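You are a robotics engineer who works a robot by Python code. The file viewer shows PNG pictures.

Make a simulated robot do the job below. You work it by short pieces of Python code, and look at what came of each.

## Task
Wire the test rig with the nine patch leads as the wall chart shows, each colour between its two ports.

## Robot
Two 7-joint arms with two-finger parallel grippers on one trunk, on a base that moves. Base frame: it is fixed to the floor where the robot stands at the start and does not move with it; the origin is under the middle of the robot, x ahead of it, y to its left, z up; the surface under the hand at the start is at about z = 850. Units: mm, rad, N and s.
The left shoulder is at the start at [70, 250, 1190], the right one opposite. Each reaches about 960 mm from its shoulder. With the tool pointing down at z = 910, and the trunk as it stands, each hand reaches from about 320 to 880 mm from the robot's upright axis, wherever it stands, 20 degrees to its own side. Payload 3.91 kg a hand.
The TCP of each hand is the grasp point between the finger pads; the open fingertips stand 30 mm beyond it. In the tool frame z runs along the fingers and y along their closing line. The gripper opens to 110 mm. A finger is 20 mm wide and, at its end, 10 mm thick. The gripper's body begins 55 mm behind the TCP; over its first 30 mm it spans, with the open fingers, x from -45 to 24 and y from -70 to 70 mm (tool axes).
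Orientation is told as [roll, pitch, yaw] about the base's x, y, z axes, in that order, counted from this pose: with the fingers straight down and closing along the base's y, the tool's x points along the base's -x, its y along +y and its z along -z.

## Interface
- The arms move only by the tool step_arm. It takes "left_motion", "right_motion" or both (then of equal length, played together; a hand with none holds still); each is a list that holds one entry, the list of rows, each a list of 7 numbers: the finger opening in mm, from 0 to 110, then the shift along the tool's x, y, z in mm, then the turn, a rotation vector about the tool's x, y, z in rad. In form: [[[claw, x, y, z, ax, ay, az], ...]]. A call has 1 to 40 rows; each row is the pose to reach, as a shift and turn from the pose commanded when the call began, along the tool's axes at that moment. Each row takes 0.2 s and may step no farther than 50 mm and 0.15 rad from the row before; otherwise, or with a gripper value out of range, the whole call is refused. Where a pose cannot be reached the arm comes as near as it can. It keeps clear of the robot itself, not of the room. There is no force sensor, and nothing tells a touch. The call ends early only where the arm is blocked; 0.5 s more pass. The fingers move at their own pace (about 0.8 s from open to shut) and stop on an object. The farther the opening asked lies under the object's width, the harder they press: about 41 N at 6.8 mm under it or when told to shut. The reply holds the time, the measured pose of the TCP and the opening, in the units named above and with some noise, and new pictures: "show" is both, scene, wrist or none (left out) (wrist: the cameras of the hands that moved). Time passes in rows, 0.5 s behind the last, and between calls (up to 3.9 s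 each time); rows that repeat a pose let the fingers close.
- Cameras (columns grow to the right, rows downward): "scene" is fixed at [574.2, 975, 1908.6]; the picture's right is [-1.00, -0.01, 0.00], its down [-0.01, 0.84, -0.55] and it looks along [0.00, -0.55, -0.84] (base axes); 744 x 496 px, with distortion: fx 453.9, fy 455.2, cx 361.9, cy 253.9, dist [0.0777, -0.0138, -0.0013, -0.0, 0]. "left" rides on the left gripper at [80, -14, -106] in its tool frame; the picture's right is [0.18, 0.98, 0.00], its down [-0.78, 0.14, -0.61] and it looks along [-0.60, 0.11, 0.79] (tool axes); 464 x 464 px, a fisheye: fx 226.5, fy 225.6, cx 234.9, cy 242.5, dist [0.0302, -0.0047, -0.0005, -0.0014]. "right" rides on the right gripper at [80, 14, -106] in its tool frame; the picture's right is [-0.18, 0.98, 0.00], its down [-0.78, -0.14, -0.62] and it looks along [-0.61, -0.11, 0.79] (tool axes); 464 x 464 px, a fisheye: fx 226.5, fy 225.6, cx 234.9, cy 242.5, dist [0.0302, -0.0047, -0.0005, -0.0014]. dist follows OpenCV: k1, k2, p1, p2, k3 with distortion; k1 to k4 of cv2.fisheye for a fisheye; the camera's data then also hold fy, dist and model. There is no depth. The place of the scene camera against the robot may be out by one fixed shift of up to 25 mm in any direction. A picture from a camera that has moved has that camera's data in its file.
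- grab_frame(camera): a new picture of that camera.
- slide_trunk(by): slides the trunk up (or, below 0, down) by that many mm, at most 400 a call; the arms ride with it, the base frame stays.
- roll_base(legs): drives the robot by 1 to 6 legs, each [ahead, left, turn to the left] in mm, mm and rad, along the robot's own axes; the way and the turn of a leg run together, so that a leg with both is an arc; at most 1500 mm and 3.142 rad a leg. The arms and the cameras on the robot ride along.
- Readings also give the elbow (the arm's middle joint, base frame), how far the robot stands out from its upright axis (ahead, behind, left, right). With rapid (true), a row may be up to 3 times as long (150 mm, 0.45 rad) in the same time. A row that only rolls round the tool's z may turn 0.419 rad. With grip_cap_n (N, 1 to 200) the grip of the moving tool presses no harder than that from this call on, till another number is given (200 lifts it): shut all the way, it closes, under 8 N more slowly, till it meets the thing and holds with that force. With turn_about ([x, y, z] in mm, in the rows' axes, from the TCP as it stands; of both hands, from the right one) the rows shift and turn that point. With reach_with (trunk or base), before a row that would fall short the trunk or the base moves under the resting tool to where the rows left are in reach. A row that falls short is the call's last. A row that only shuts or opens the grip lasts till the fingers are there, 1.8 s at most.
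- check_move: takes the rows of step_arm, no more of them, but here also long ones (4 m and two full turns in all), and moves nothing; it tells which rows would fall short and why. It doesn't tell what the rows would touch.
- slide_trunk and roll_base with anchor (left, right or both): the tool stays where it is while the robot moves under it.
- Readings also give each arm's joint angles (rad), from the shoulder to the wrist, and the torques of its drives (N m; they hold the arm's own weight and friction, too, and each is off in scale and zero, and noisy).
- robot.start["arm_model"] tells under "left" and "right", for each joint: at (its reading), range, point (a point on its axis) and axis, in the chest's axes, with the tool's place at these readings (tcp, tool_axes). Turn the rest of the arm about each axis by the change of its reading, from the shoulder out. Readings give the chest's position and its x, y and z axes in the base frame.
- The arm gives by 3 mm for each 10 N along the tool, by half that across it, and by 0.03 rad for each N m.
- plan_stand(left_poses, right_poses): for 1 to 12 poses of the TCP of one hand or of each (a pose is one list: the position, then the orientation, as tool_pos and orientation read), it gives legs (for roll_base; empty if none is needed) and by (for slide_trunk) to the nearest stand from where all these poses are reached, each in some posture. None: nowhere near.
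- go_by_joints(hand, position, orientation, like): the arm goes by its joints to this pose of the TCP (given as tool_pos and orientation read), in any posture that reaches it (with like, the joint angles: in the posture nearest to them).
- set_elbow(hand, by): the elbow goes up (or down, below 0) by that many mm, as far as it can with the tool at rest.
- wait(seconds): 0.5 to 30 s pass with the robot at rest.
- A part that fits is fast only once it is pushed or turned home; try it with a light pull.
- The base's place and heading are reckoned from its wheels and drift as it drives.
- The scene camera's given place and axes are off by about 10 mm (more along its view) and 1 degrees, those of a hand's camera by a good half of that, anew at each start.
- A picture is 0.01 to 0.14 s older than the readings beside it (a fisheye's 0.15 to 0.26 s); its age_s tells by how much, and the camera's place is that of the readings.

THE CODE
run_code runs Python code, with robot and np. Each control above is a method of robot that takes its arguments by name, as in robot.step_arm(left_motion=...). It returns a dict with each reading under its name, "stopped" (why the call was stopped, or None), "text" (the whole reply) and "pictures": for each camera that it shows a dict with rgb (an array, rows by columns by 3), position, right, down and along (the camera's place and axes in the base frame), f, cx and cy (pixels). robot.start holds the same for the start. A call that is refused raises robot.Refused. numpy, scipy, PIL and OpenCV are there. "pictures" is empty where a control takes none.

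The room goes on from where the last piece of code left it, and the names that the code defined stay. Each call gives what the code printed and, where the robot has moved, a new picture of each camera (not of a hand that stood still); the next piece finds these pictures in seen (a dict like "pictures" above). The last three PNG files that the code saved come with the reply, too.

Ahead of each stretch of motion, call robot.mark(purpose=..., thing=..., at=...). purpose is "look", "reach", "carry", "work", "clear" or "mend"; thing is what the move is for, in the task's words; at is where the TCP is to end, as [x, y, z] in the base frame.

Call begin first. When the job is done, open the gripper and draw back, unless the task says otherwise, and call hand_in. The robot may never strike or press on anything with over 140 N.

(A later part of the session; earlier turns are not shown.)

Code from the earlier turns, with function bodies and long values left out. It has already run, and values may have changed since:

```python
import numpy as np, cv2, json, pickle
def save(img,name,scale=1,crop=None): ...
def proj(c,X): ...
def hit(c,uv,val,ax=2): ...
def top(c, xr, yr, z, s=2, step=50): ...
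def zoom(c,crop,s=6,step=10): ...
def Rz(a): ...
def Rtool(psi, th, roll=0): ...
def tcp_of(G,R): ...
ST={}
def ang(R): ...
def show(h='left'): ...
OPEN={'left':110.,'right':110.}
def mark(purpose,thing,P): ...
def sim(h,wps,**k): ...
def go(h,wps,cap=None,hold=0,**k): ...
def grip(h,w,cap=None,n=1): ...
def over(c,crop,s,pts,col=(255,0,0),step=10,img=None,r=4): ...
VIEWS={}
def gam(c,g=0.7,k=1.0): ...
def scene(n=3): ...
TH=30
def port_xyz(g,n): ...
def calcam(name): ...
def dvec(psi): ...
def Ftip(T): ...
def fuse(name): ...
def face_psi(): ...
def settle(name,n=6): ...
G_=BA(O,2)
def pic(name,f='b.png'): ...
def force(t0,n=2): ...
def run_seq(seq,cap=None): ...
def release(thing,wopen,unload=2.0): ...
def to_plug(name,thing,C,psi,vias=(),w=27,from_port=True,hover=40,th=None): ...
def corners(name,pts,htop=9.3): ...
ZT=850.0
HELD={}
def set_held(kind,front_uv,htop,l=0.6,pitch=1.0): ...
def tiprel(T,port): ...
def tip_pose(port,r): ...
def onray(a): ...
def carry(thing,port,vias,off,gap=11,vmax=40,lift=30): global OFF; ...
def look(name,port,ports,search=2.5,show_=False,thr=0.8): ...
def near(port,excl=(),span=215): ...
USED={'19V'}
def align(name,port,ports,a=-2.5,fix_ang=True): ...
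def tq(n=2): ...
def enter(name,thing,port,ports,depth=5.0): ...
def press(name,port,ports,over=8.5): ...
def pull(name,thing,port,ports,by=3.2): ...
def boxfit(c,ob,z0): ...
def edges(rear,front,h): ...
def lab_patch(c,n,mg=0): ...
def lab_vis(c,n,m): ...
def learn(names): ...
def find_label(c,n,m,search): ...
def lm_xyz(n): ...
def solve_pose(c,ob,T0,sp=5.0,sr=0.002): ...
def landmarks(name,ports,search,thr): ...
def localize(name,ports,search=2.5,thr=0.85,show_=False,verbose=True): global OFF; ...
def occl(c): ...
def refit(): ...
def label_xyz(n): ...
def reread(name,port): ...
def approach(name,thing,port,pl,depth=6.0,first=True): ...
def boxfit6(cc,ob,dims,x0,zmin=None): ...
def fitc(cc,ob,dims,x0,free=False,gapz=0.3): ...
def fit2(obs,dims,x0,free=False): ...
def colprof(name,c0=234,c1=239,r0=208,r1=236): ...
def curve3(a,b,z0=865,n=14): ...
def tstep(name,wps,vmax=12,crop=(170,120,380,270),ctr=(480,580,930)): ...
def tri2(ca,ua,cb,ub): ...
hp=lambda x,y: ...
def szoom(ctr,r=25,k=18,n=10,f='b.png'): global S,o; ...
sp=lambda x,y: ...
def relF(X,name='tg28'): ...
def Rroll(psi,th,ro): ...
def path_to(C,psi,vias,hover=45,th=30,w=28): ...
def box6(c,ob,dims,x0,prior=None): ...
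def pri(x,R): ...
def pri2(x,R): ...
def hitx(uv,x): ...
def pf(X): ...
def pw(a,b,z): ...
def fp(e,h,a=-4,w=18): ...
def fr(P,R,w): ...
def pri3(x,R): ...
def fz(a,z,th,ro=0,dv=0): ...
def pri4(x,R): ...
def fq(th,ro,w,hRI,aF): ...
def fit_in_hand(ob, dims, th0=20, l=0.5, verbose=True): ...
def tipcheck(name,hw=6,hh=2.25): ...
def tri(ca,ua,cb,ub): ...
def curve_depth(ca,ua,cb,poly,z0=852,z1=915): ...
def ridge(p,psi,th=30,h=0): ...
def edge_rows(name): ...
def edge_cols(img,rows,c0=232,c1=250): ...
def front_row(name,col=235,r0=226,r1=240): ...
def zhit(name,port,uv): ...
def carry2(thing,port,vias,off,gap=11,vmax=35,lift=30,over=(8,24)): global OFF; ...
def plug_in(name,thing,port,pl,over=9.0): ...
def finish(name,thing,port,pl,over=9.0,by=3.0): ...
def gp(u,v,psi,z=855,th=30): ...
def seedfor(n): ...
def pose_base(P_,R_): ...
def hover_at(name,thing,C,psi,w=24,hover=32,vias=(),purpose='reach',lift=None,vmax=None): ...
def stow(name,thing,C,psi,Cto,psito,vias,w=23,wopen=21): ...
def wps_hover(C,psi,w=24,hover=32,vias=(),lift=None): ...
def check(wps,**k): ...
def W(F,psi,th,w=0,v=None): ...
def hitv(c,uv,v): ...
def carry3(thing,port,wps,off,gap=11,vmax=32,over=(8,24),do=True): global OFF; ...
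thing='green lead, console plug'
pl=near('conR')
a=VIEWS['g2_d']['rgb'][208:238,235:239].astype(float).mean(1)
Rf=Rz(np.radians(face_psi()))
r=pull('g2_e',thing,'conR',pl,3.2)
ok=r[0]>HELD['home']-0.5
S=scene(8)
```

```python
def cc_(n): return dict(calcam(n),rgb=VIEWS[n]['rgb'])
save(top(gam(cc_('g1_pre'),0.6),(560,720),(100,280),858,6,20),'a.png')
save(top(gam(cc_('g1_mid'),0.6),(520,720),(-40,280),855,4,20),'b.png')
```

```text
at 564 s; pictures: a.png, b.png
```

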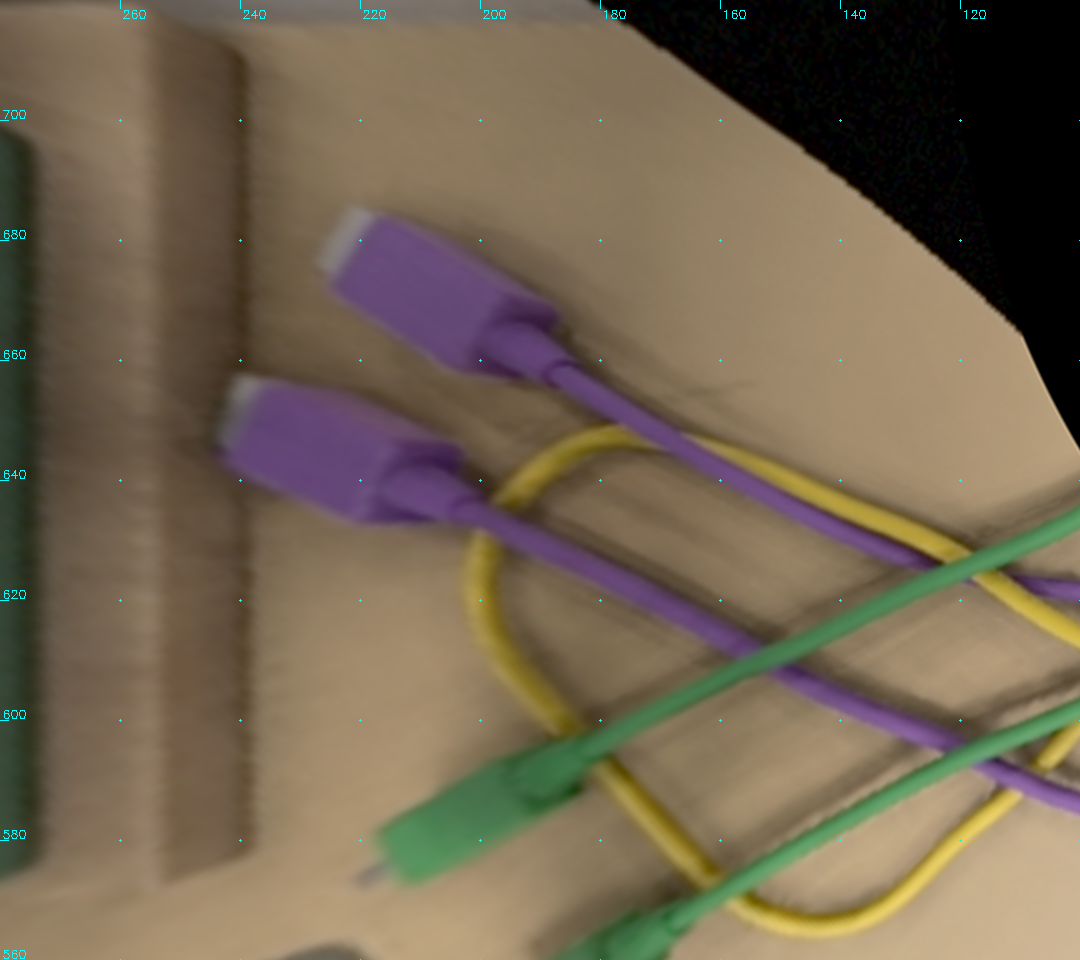

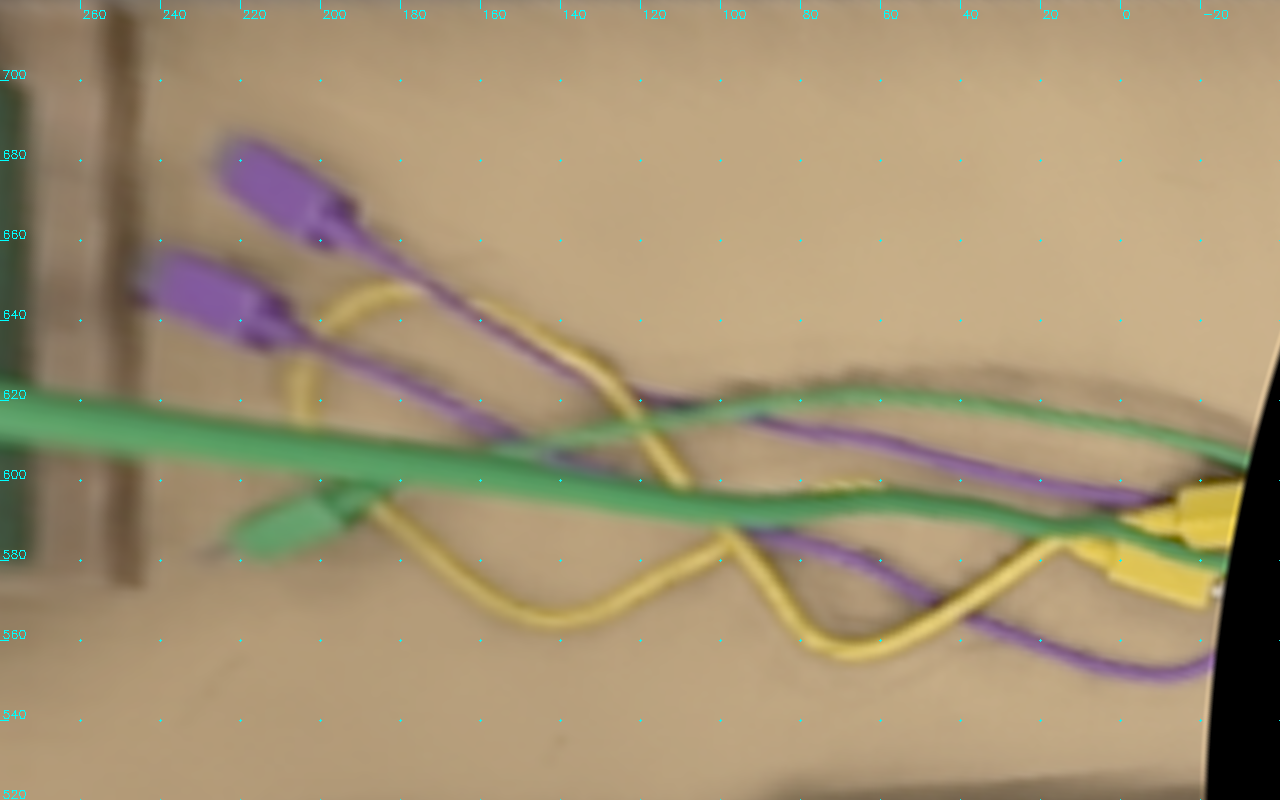

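```python
release(thing,21)
thing='yellow lead, lying over the purple lead'
to_plug('y0',thing,(595,-38),-88,vias=[((500,400,985),-20),((545,140,960),-62)],w=22,hover=34)
save(zoom(gam(VIEWS['y0_pre'],0.6),(180,110,300,230),9,10),'b.png')
```

```text
sim rows 19 q end [ 1.04 -0.   -1.48  1.06  1.34 -0.92 -0.55] min margin 0.32 err 0.0
left t 569.3 P [595.2 -20.  915.6] G [595.7 -35.  889.6] psi,th,roll [-88.03  30.08   0.05] w 21.8 q [ 1.26 -0.01 -1.86  1.09  1.68 -0.7  -0.51] el [ 447.  388. 1224.] chest z 1352.0
at 570 s; pictures: scene, left, b.png
```

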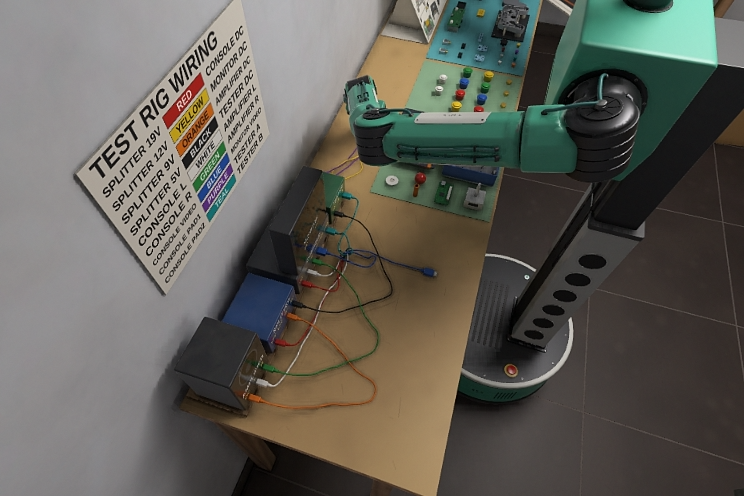

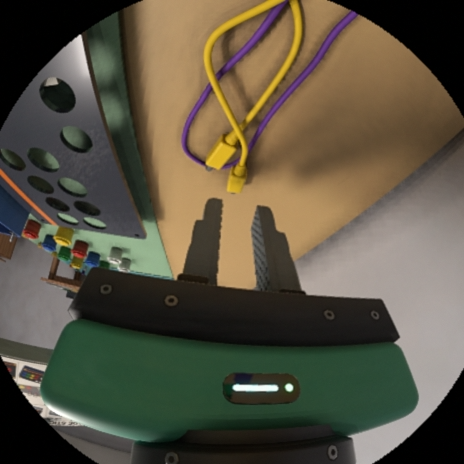

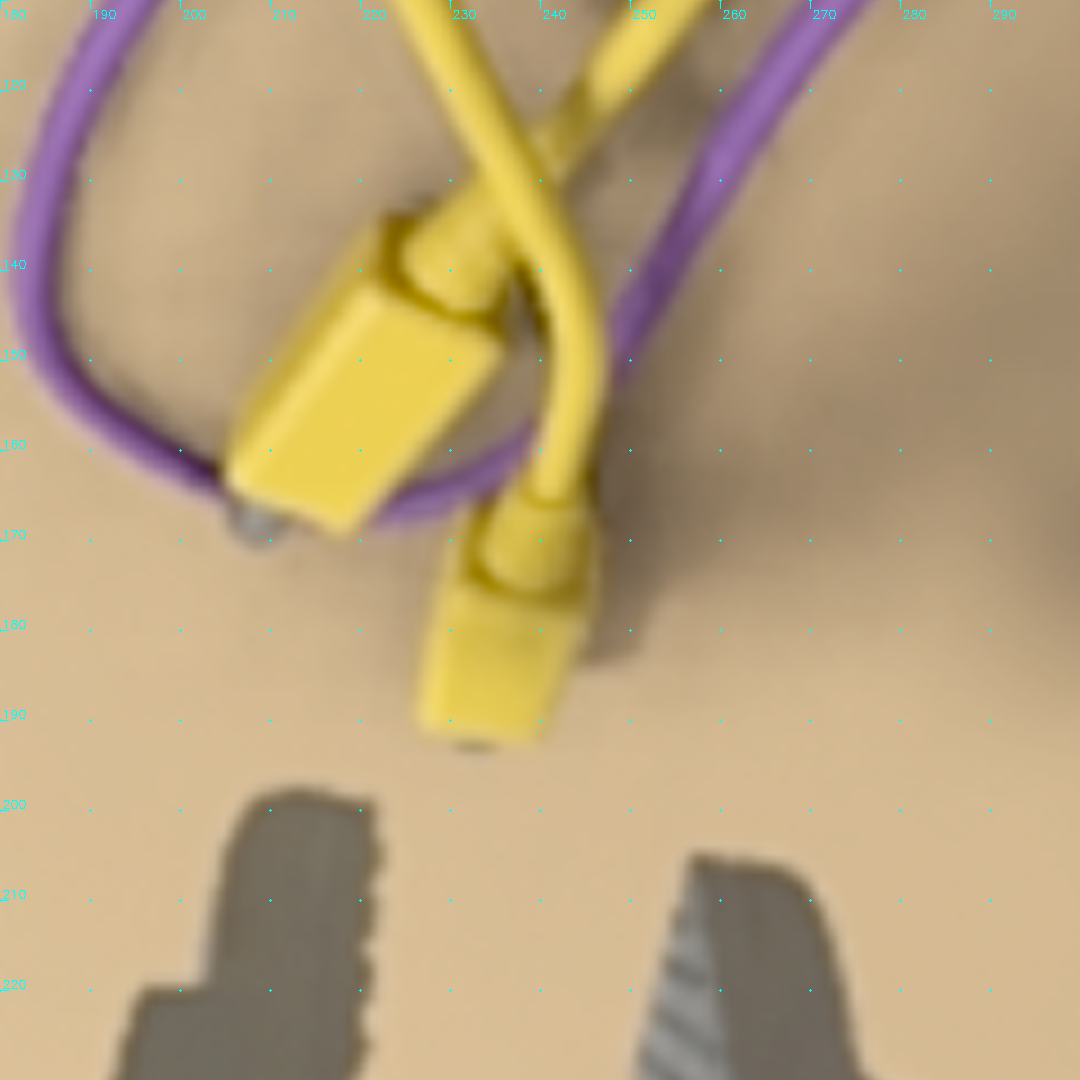

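```python
C,psi=corners('y0_pre',[(229.5,174.5),(245.5,177.5),(226.4,190.8),(240,193)],10)
C=C+2.5*dvec(psi)
print(hit(calcam('y0_pre'),[(208,168),(228,166),(213,155)],855).round(0))
sim('left',[(*gp(C[0],C[1],psi),20),(*gp(630,-45,-80,905),0),(*gp(662,-82,-72),0)])
ok=stow('y0',thing,C,psi,(662,-82),-72,[((625,-40,905),-80)],w=20)
S=scene(8); save(top(gam(S),(500,730),(-120,240),852,3.6,20),'b.png')
```

```text
C [592.2 -40.5 860. ] psi -88.0 L 21.1 W 12.0 11.2
[[569. -33. 855.]
 [584. -27. 855.]
 [572. -18. 855.]]
sim rows 6 q end [ 1.07 -0.26 -1.55  0.57  1.43 -0.77 -0.49] min margin 0.14 err 0.0
w 10.6
left t 574.1 P [656.6 -66.7 883.3] G [661.5 -81.1 857.4] psi,th,roll [-72.02  30.43   0.49] w 10.6 q [ 1.16 -0.25 -1.81  0.62  1.66 -0.67 -0.45] el [ 410.  293. 1194.] chest z 1352.0
at 574 s; pictures: scene, left, a.png, b.png
```

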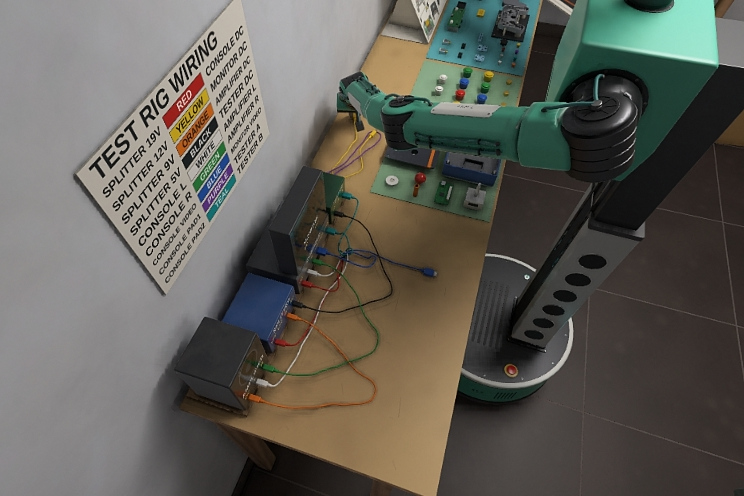

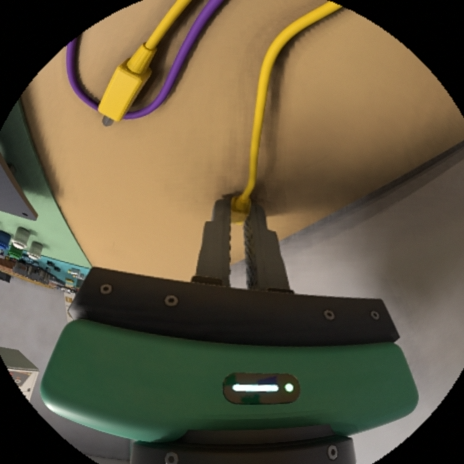

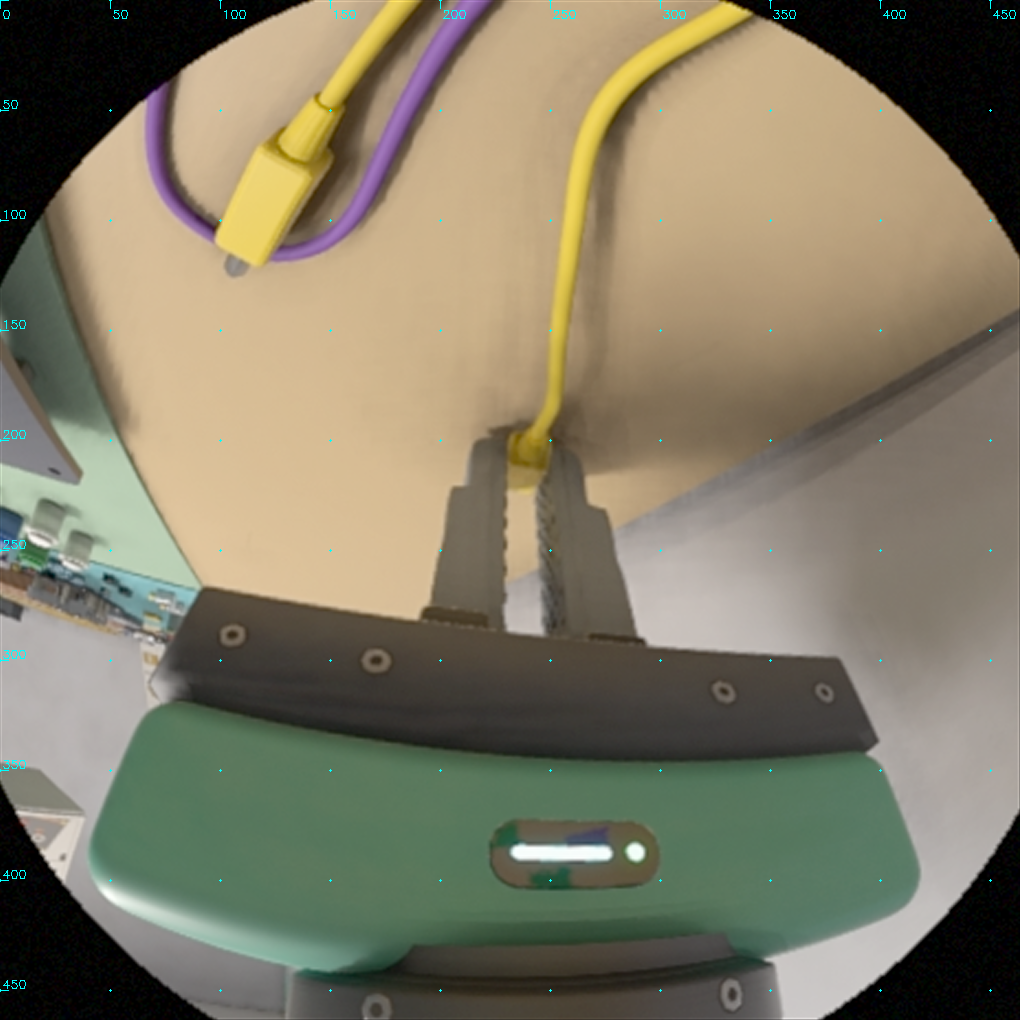

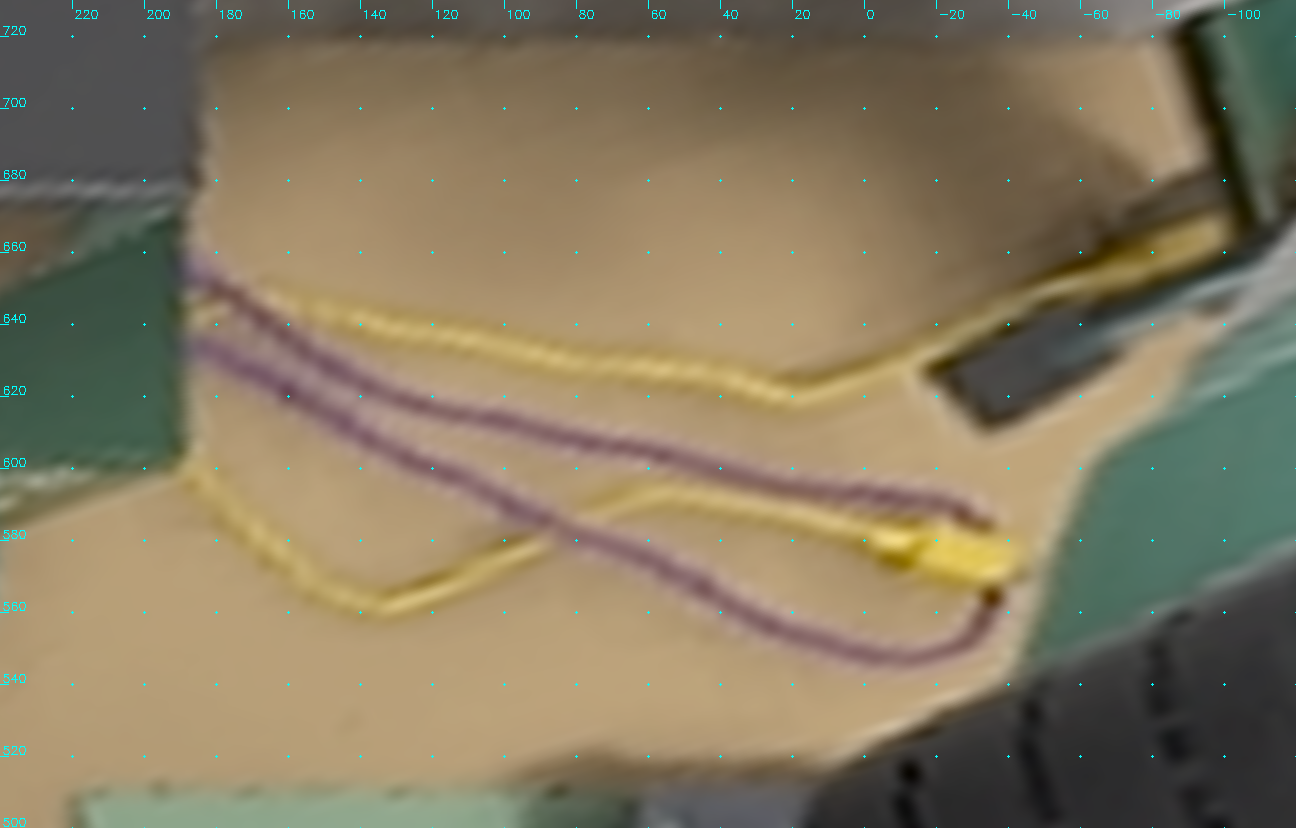

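```python
s=ST['left']; mark('clear',thing,s['P']+[0,0,25]); run_seq([(s['P'],s['R'],21)])
thing='purple lead, console plug'
wps=wps_hover((645,225),70,w=22,hover=36,vias=[((640,0,925),-30),((635,130,925),35)],lift=22); check(wps)
hover_at('p1',thing,(645,225),70,w=22,hover=36,vias=[((640,0,925),-30),((635,130,925),35)],lift=22)
```

```text
23 rows; every row is in reach
23 every row is in reach
sim rows 23 q end [ 0.99  0.09 -1.36  1.13  0.58 -1.78  2.23] min margin 0.16 err 0.0
left t 579.8 P [638.3 207.7 915.6] G [643.3 221.7 889.6] psi,th,roll [69.99 29.85  0.15] w 21.6 q [ 1.33  0.06 -1.96  1.14  1.16 -1.5   2.47] el [ 455.  417. 1250.] chest z 1351.0
at 580 s; pictures: scene, left, b.png
```

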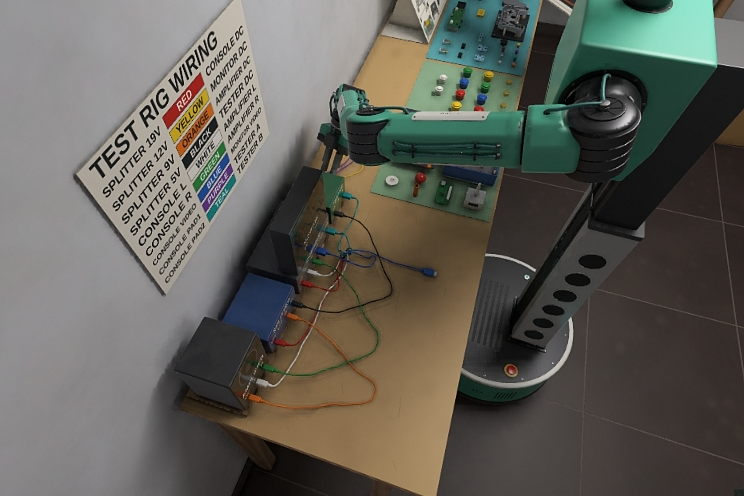

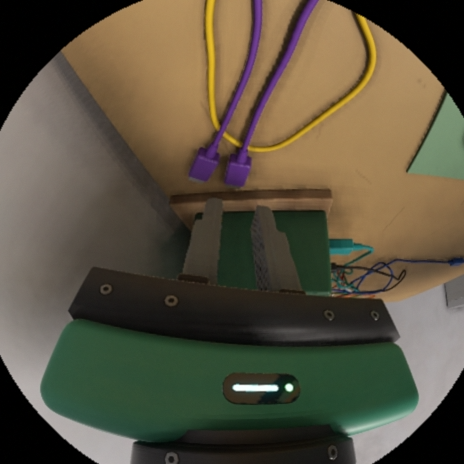

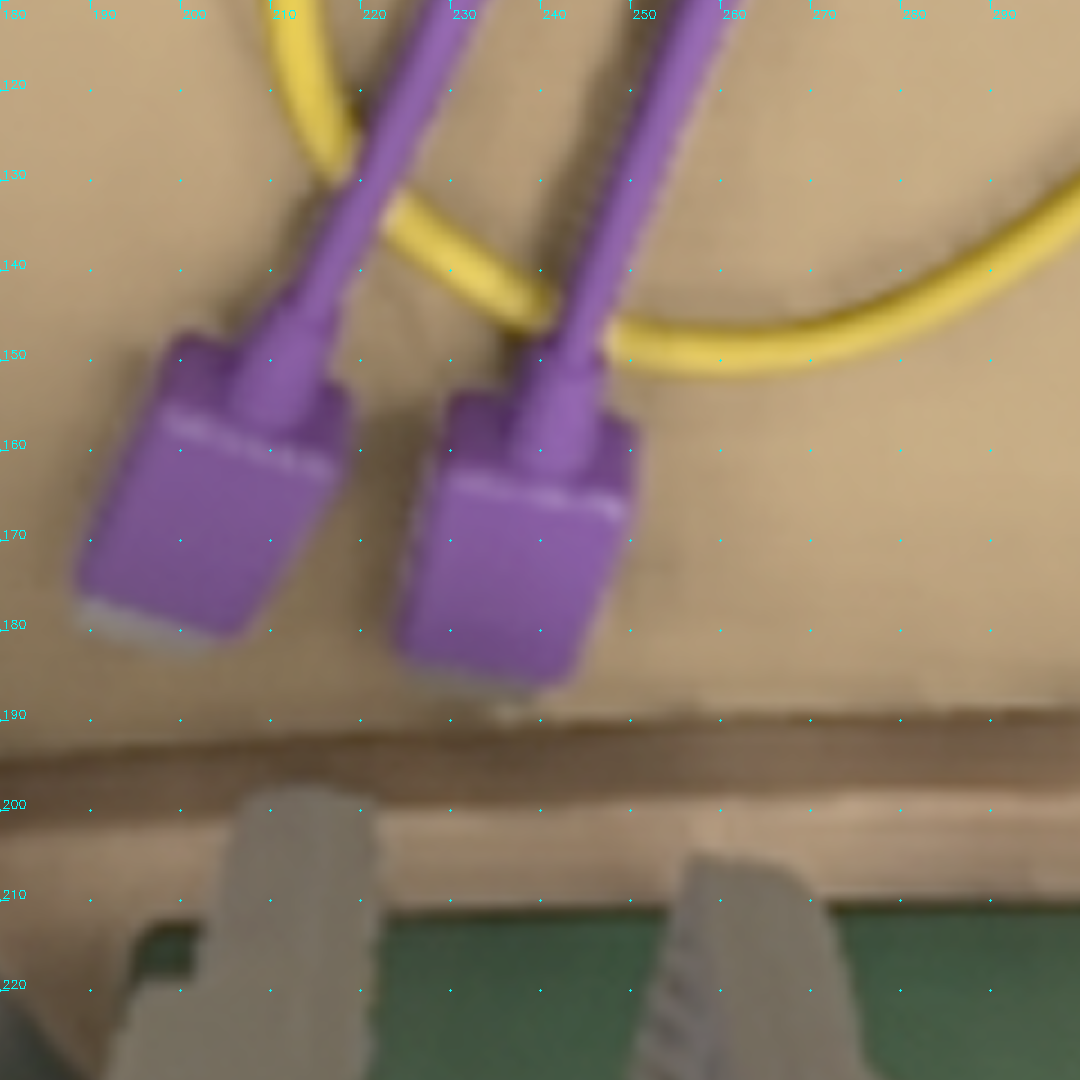

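```python
p1c=[(228.0,162.6),(250.4,166.8),(223.4,183.4),(243.2,186.6)]; p2c=[(196.8,155.8),(218.0,162.5),(188.0,175.6),(206.4,181.4)]
C,psi=corners('p1_pre',p1c,9); C2,psi2=corners('p1_pre',p2c,9)
cc=calcam('p1_pre'); n_=np.array([-np.sin(np.radians(psi)),np.cos(np.radians(psi)),0]); d_=dvec(psi)
for nm_,pts,z in [('P1',p1c,859),('P2',p2c,859),('board',[(200,193.5),(235,191),(270,189.5)],850),('yellow',[(230,139),(245,147),(260,149),(275,147)],852)]:
    X=hit(cc,pts,z); print(nm_,[( round(float((x-C)@d_),1),round(float((x-C)@n_),1)) for x in X])
save(top(gam(cc_('p1_pre'),0.6),(600,710),(160,270),859,9,10),'a.png')
```

```text
C [646.3 216.9 859. ] psi 68.9 L 24.5 W 15.8 15.7
C [669.8 207.3 859. ] psi 54.2 L 24.5 W 15.4 15.1
P1 [(-12.3, -7.9), (-12.2, 7.9), (12.4, -7.8), (12.1, 7.8)]
P2 [(-14.2, -29.7), (-10.7, -14.7), (9.3, -35.7), (13.3, -21.2)]
board [(45.1, -26.4), (32.4, 4.1), (21.0, 32.5)]
yellow [(-28.0, -9.7), (-23.3, 1.3), (-24.3, 11.4), (-29.1, 20.5)]
at 580 s; pictures: a.png
```

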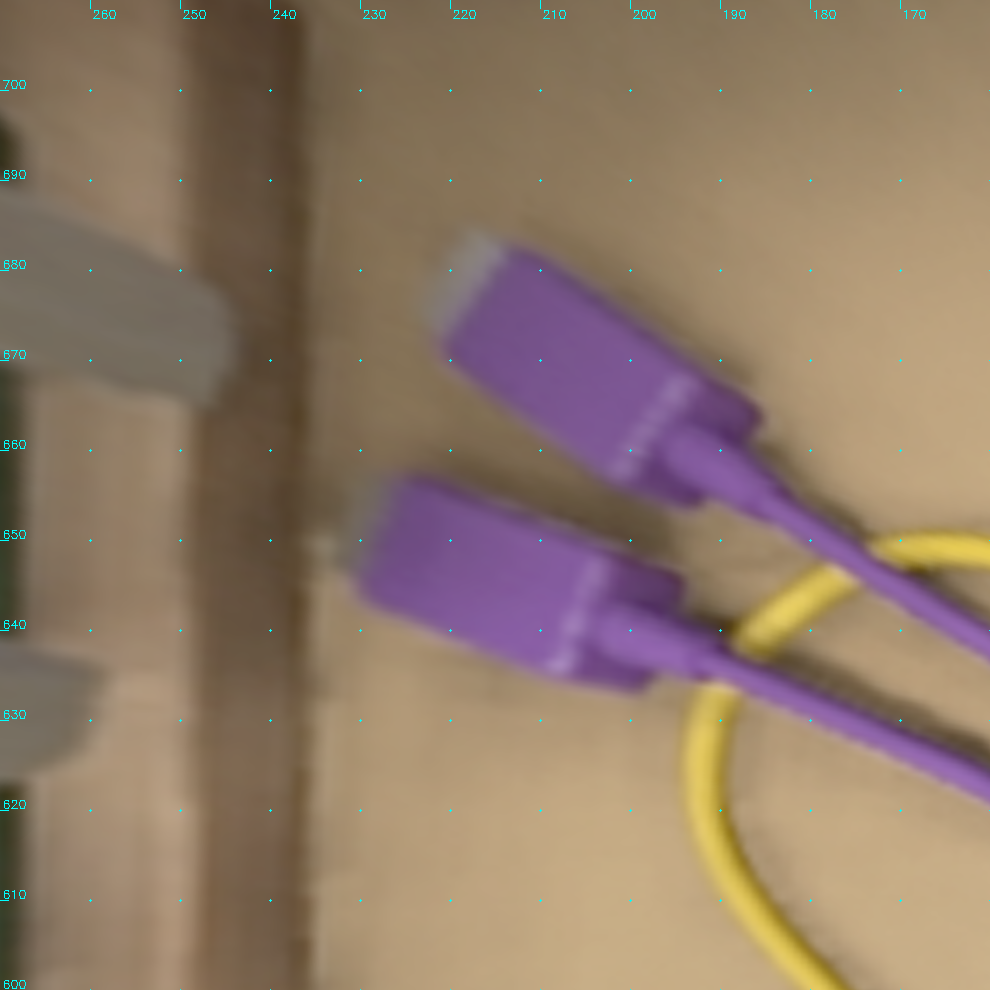

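```python
Rg=Rtool(psi,TH)
def PF(d,n,h): return tcp_of(np.array([C[0],C[1],ZT+5+h])+d*d_+n*n_,Rg)
fuse('p1_pre'); mark('reach',thing,PF(-2,0,0))
go('left',[(PF(16,1.1,24),Rg,21.6,10),(PF(18,1.1,12),Rg,21.6,6)]); show()
c=settle('p1_low',5); T=fuse('p1_low'); X=Ftip(T)-C; print('F d,n,h',round(X@d_,2),round(X@n_,2),round(Ftip(T)[2]-855,2),ang(T[1]))
cc=calcam('p1_low'); pr=proj(cc,np.vstack([hit(calcam('p1_pre'),p1c,859),hit(calcam('p1_pre'),p2c,859)]))
save(over(gam(c,0.6),(180,150,290,240),10,pr,step=10),'b.png')
```

```text
left t 581.7 P [645.9 221.5 893.3] G [651.1 235.5 867.3] psi,th,roll [69.33 29.85  0.1 ] w 21.6 q [ 1.31  0.06 -1.99  1.09  1.15 -1.45  2.44] el [ 453.  418. 1238.] chest z 1351.0
F d,n,h 18.84 1.47 13.29 [69.32 29.97  0.15]
at 582 s; pictures: scene, left, b.png
```

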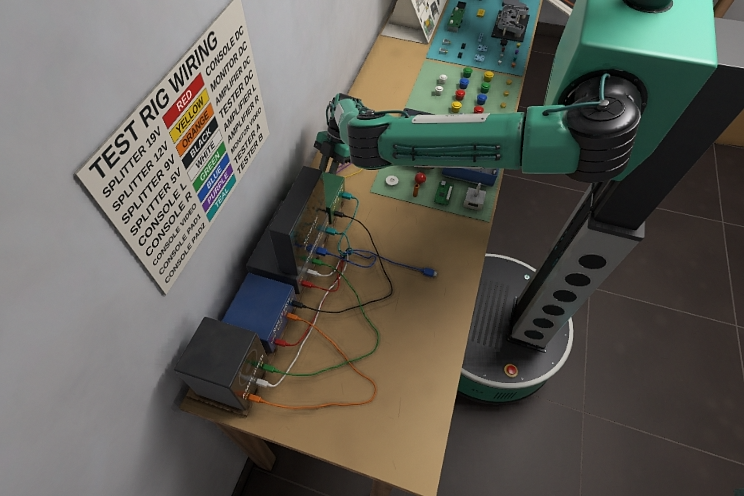

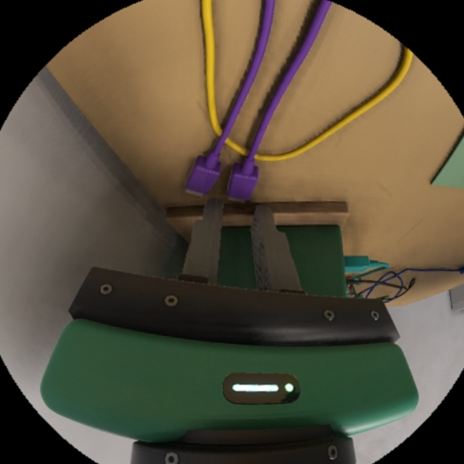

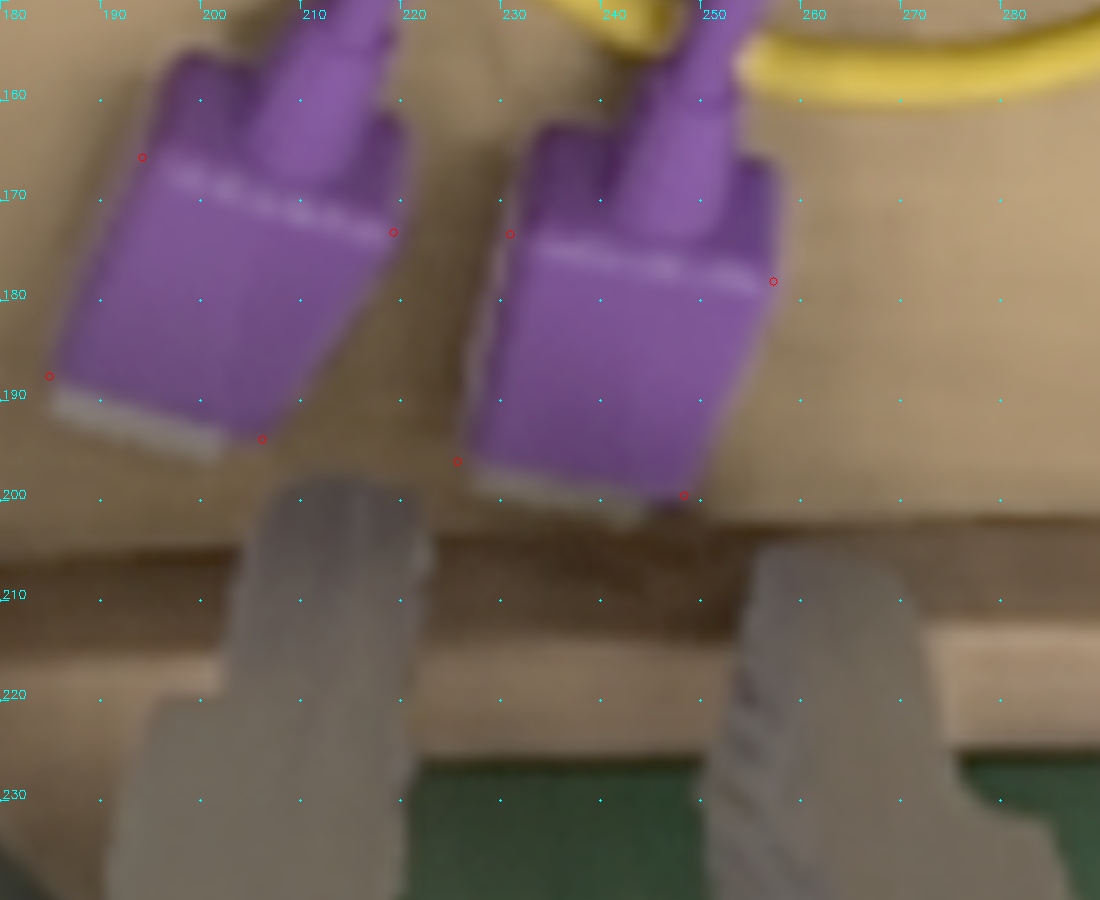

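```python
q1=[(232.0,173.8),(257.8,178.6),(226.8,196.6),(249.0,200.4)]; q2=[(194.8,165.8),(220.0,173.6),(185.2,188.0),(206.6,194.6)]
Cn,psin=corners('p1_low',q1,9)
for nm_,pts,z in [('P1',q1,859),('P2',q2,859),('finger R',[(223,200),(205.5,198.5)],863.3),('finger L',[(255.5,205),(270,206)],863.3),('board',[(190,206),(235,203.7),(280,202)],850),('board top',[(190,216),(235,214.5),(280,212.5)],862)]:
    X=hit(cc,pts,z); print(nm_,[( round(float((x-C)@d_),1),round(float((x-C)@n_),1)) for x in X])
```

```text
C [646.  217.6 859. ] psi 69.4 L 24.9 W 15.6 15.5
P1 [(-12.0, -7.3), (-11.8, 8.3), (12.8, -7.0), (13.1, 8.4)]
P2 [(-14.2, -29.4), (-10.4, -14.2), (9.8, -35.5), (14.1, -20.8)]
finger R [(11.1, -9.4), (12.5, -21.0)]
finger L [(10.8, 12.7), (9.0, 22.3)]
board [(48.2, -34.3), (34.3, 1.4), (21.3, 33.9)]
board top [(43.1, -32.1), (30.3, 1.8), (17.0, 32.3)]
at 582 s; pictures: none, as the robot has not moved
```

```python
path=[(18.3,2.7,10.5),(17.3,2.7,7.5),(14.5,2.7,5),(10,2.7,3),(5,2.5,1.8),(0.5,2.2,0.8),(-1.6,1.8,-0.5),(-1.6,1.6,-1.5)]
t0=tq(); run_seq([(PF(*p),Rg,OPEN['left']) for p in path]); show()
c=settle('p1_down',5); T=fuse('p1_down'); X=Ftip(T)-C; print('F d,n,h',round(X@d_,2),round(X@n_,2),round(Ftip(T)[2]-855,2),ang(T[1]),force(t0))
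save(zoom(gam(c,0.6),(170,160,290,250),9,10),'b.png')
```

```text
left t 584.0 P [639.5 202.3 881.3] G [644.9 216.3 855.4] psi,th,roll [68.84 30.14  0.05] w 21.5 q [ 1.27  0.01 -1.99  1.04  1.13 -1.45  2.44] el [ 446.  398. 1229.] chest z 1352.0
F d,n,h -0.84 1.24 0.26 [68.67 30.22 -0.08] [ 0.1 -1.8 -5.5]
at 585 s; pictures: scene, left, b.png
```

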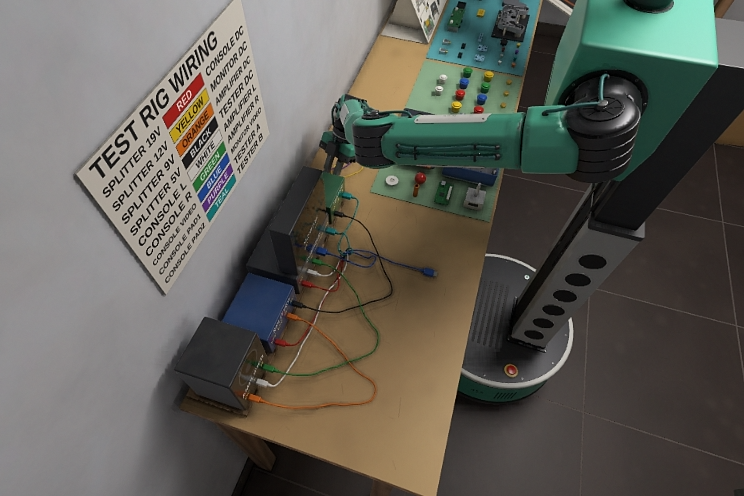

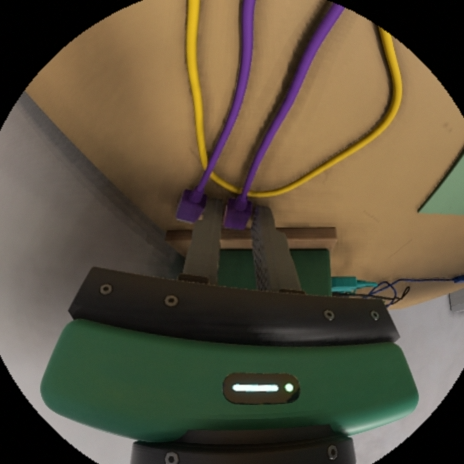

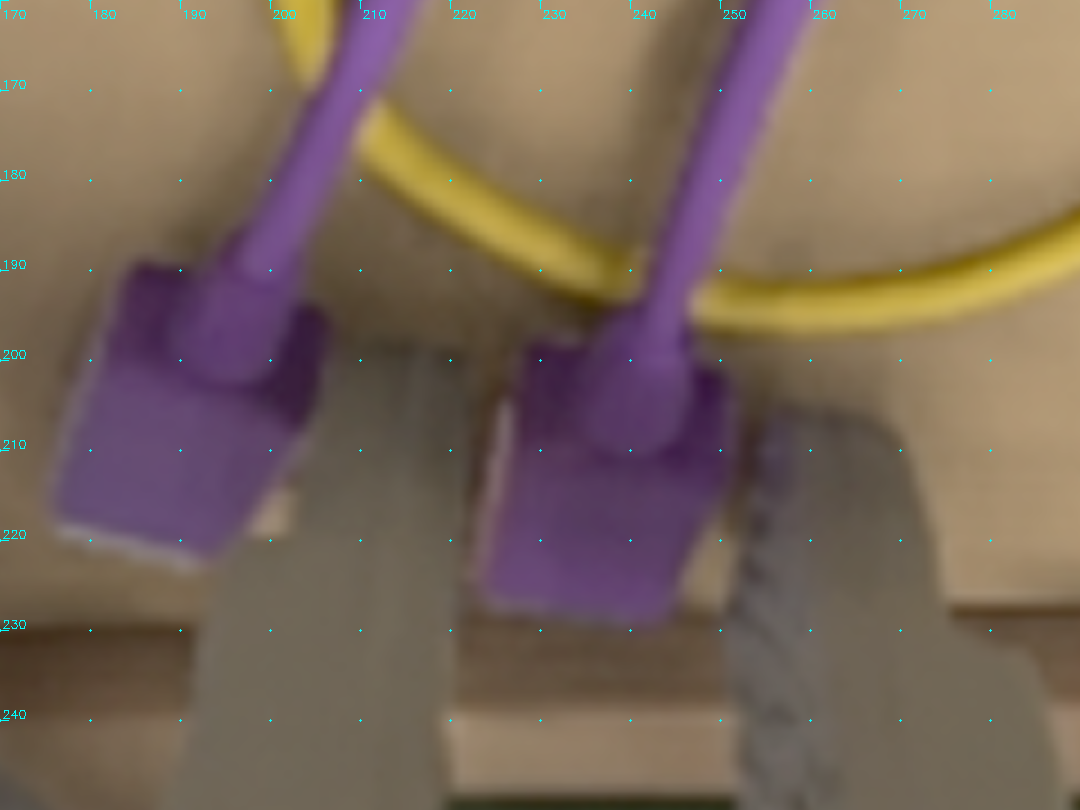

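```python
grip('left',0); c=settle('p1_grip',6); T=fuse('p1_grip'); print('grip',Ftip(T).round(2),ang(T[1]),'w',ST['left']['w'])
cr=(214,190,262,240)
save(np.hstack([zoom(gam(VIEWS[n],0.55,1.2),cr,10,5) for n in('t1_grip','teal1_grip','p1_grip')]),'a.png')
for n in ('t1_grip','teal1_grip','p1_grip'):
    a=VIEWS[n]['rgb'][206:236,234:239].astype(float).mean(1); print(n,(a[:,2]-a[:,1]).round(0),a[:,2].round(0),sep='\n')
```

```text
grip [645.27 216.47 855.26] [68.66 30.48 -0.01] w 15.0
t1_grip
[ -4.  -4.  -5.  -6.  -8.  -8.  -8.  -8.  -8.  -8.  -8.  -7.  -8.  -7.  -7.  -6.  -6.  -6.  -6.  -6.  -6.  -5.  -5.  -5.  -5.  -5.  -6.  -7.  -9. -11.]
[34. 34. 34. 36. 38. 38. 37. 38. 39. 41. 42. 45. 46. 47. 48. 50. 51. 52. 54. 56. 58. 59. 60. 62. 63. 63. 63. 70. 76. 73.]
teal1_grip
[ -2.  -2.  -2.  -2.  -2.  -3.  -2.  -2.  -2.  -1.  -1.  -1.  -1.  -1.  -1.  -1.  -1.  -1.  -1.  -1.  -0.  -1.  -1.  -1.  -4.  -9. -15. -18. -20. -20.]
[43. 44. 44. 41. 37. 34. 37. 41. 47. 51. 51. 51. 50. 50. 50. 51. 52. 52. 52. 53. 54. 53. 52. 63. 78. 65. 50. 45. 44. 45.]
p1_grip
[ 24.  24.  23.  22.  20.  20.  21.  21.  23.  24.  24.  25.  26.  26.  28.  29.  31.  33.  35.  36.  37.  33.  24.  10.  -2.  -9. -11. -11. -11. -12.]
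[42. 41. 40. 37. 34. 32. 34. 38. 44. 47. 48. 48. 49. 50. 52. 54. 56. 58. 61. 64. 65. 63. 58. 47. 33. 27. 24. 23. 24. 26.]
at 586 s; pictures: scene, left, a.png
```

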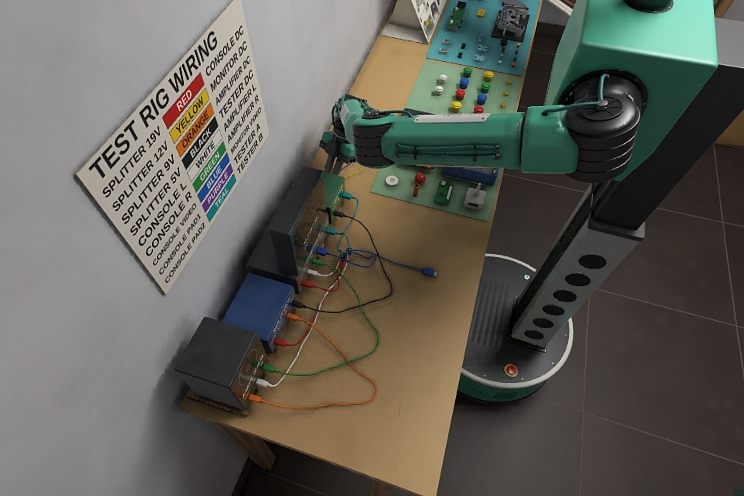

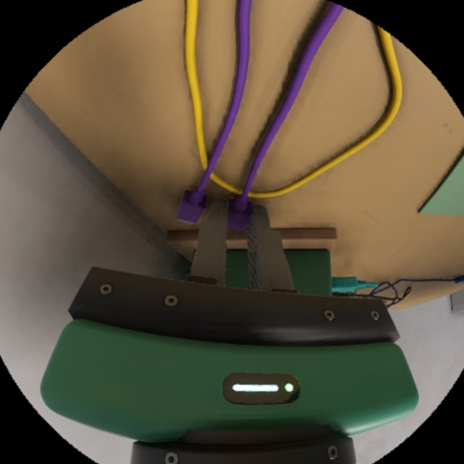

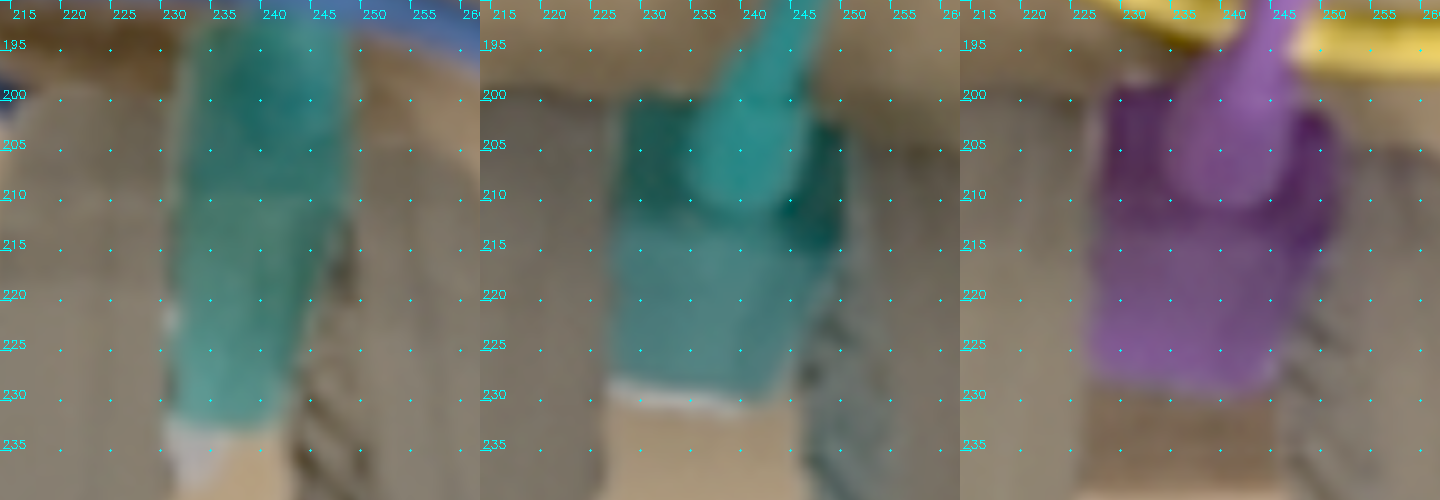

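```python
set_held('USB',(236,229.0),3.3,pitch=2.2)
s=ST['left']
wl1=[(s['P']+[0,0,22],s['R'],0,14),W((628,170,930),66,29),W((585,65,1010),60,29),W((565,-40,1090),52,30),W((580,-55,1150),46,32),W((615,-5,1200),40,34)]
sim('left',wl1,vmax=24); check(wl1)
mark('carry',thing,tip_pose('PAD1',[HELD['Lt'],0,0])[0]); go('left',wl1,vmax=24); show()
c=settle('p1_mid',4); fuse('p1_mid'); save(zoom(gam(c,0.6),(160,0,400,200),5,20),'b.png')
S=scene(6); save(zoom(gam(S),(300,60,420,210),7,20),'a.png')
```

```text
shoulder a 16.0 tip [24.05  0.6  -1.71] slope 0.45
sim rows 24 q end [ 1.77 -0.29 -1.75  1.12  1.34 -1.74  2.07] min margin 0.00 err 12.7
15 rows; every row is in reach
15 every row is in reach
left t 590.9 P [ 599.9  -14.9 1224.3] G [ 612.7   -4.3 1199.3] psi,th,roll [40.2  33.69 -0.38] w 15.0 q [ 1.67 -0.27 -1.61  1.14  1.17 -1.84  2.06] el [ 443.  281. 1390.] chest z 1353.0
at 591 s; pictures: scene, left, b.png, a.png
```

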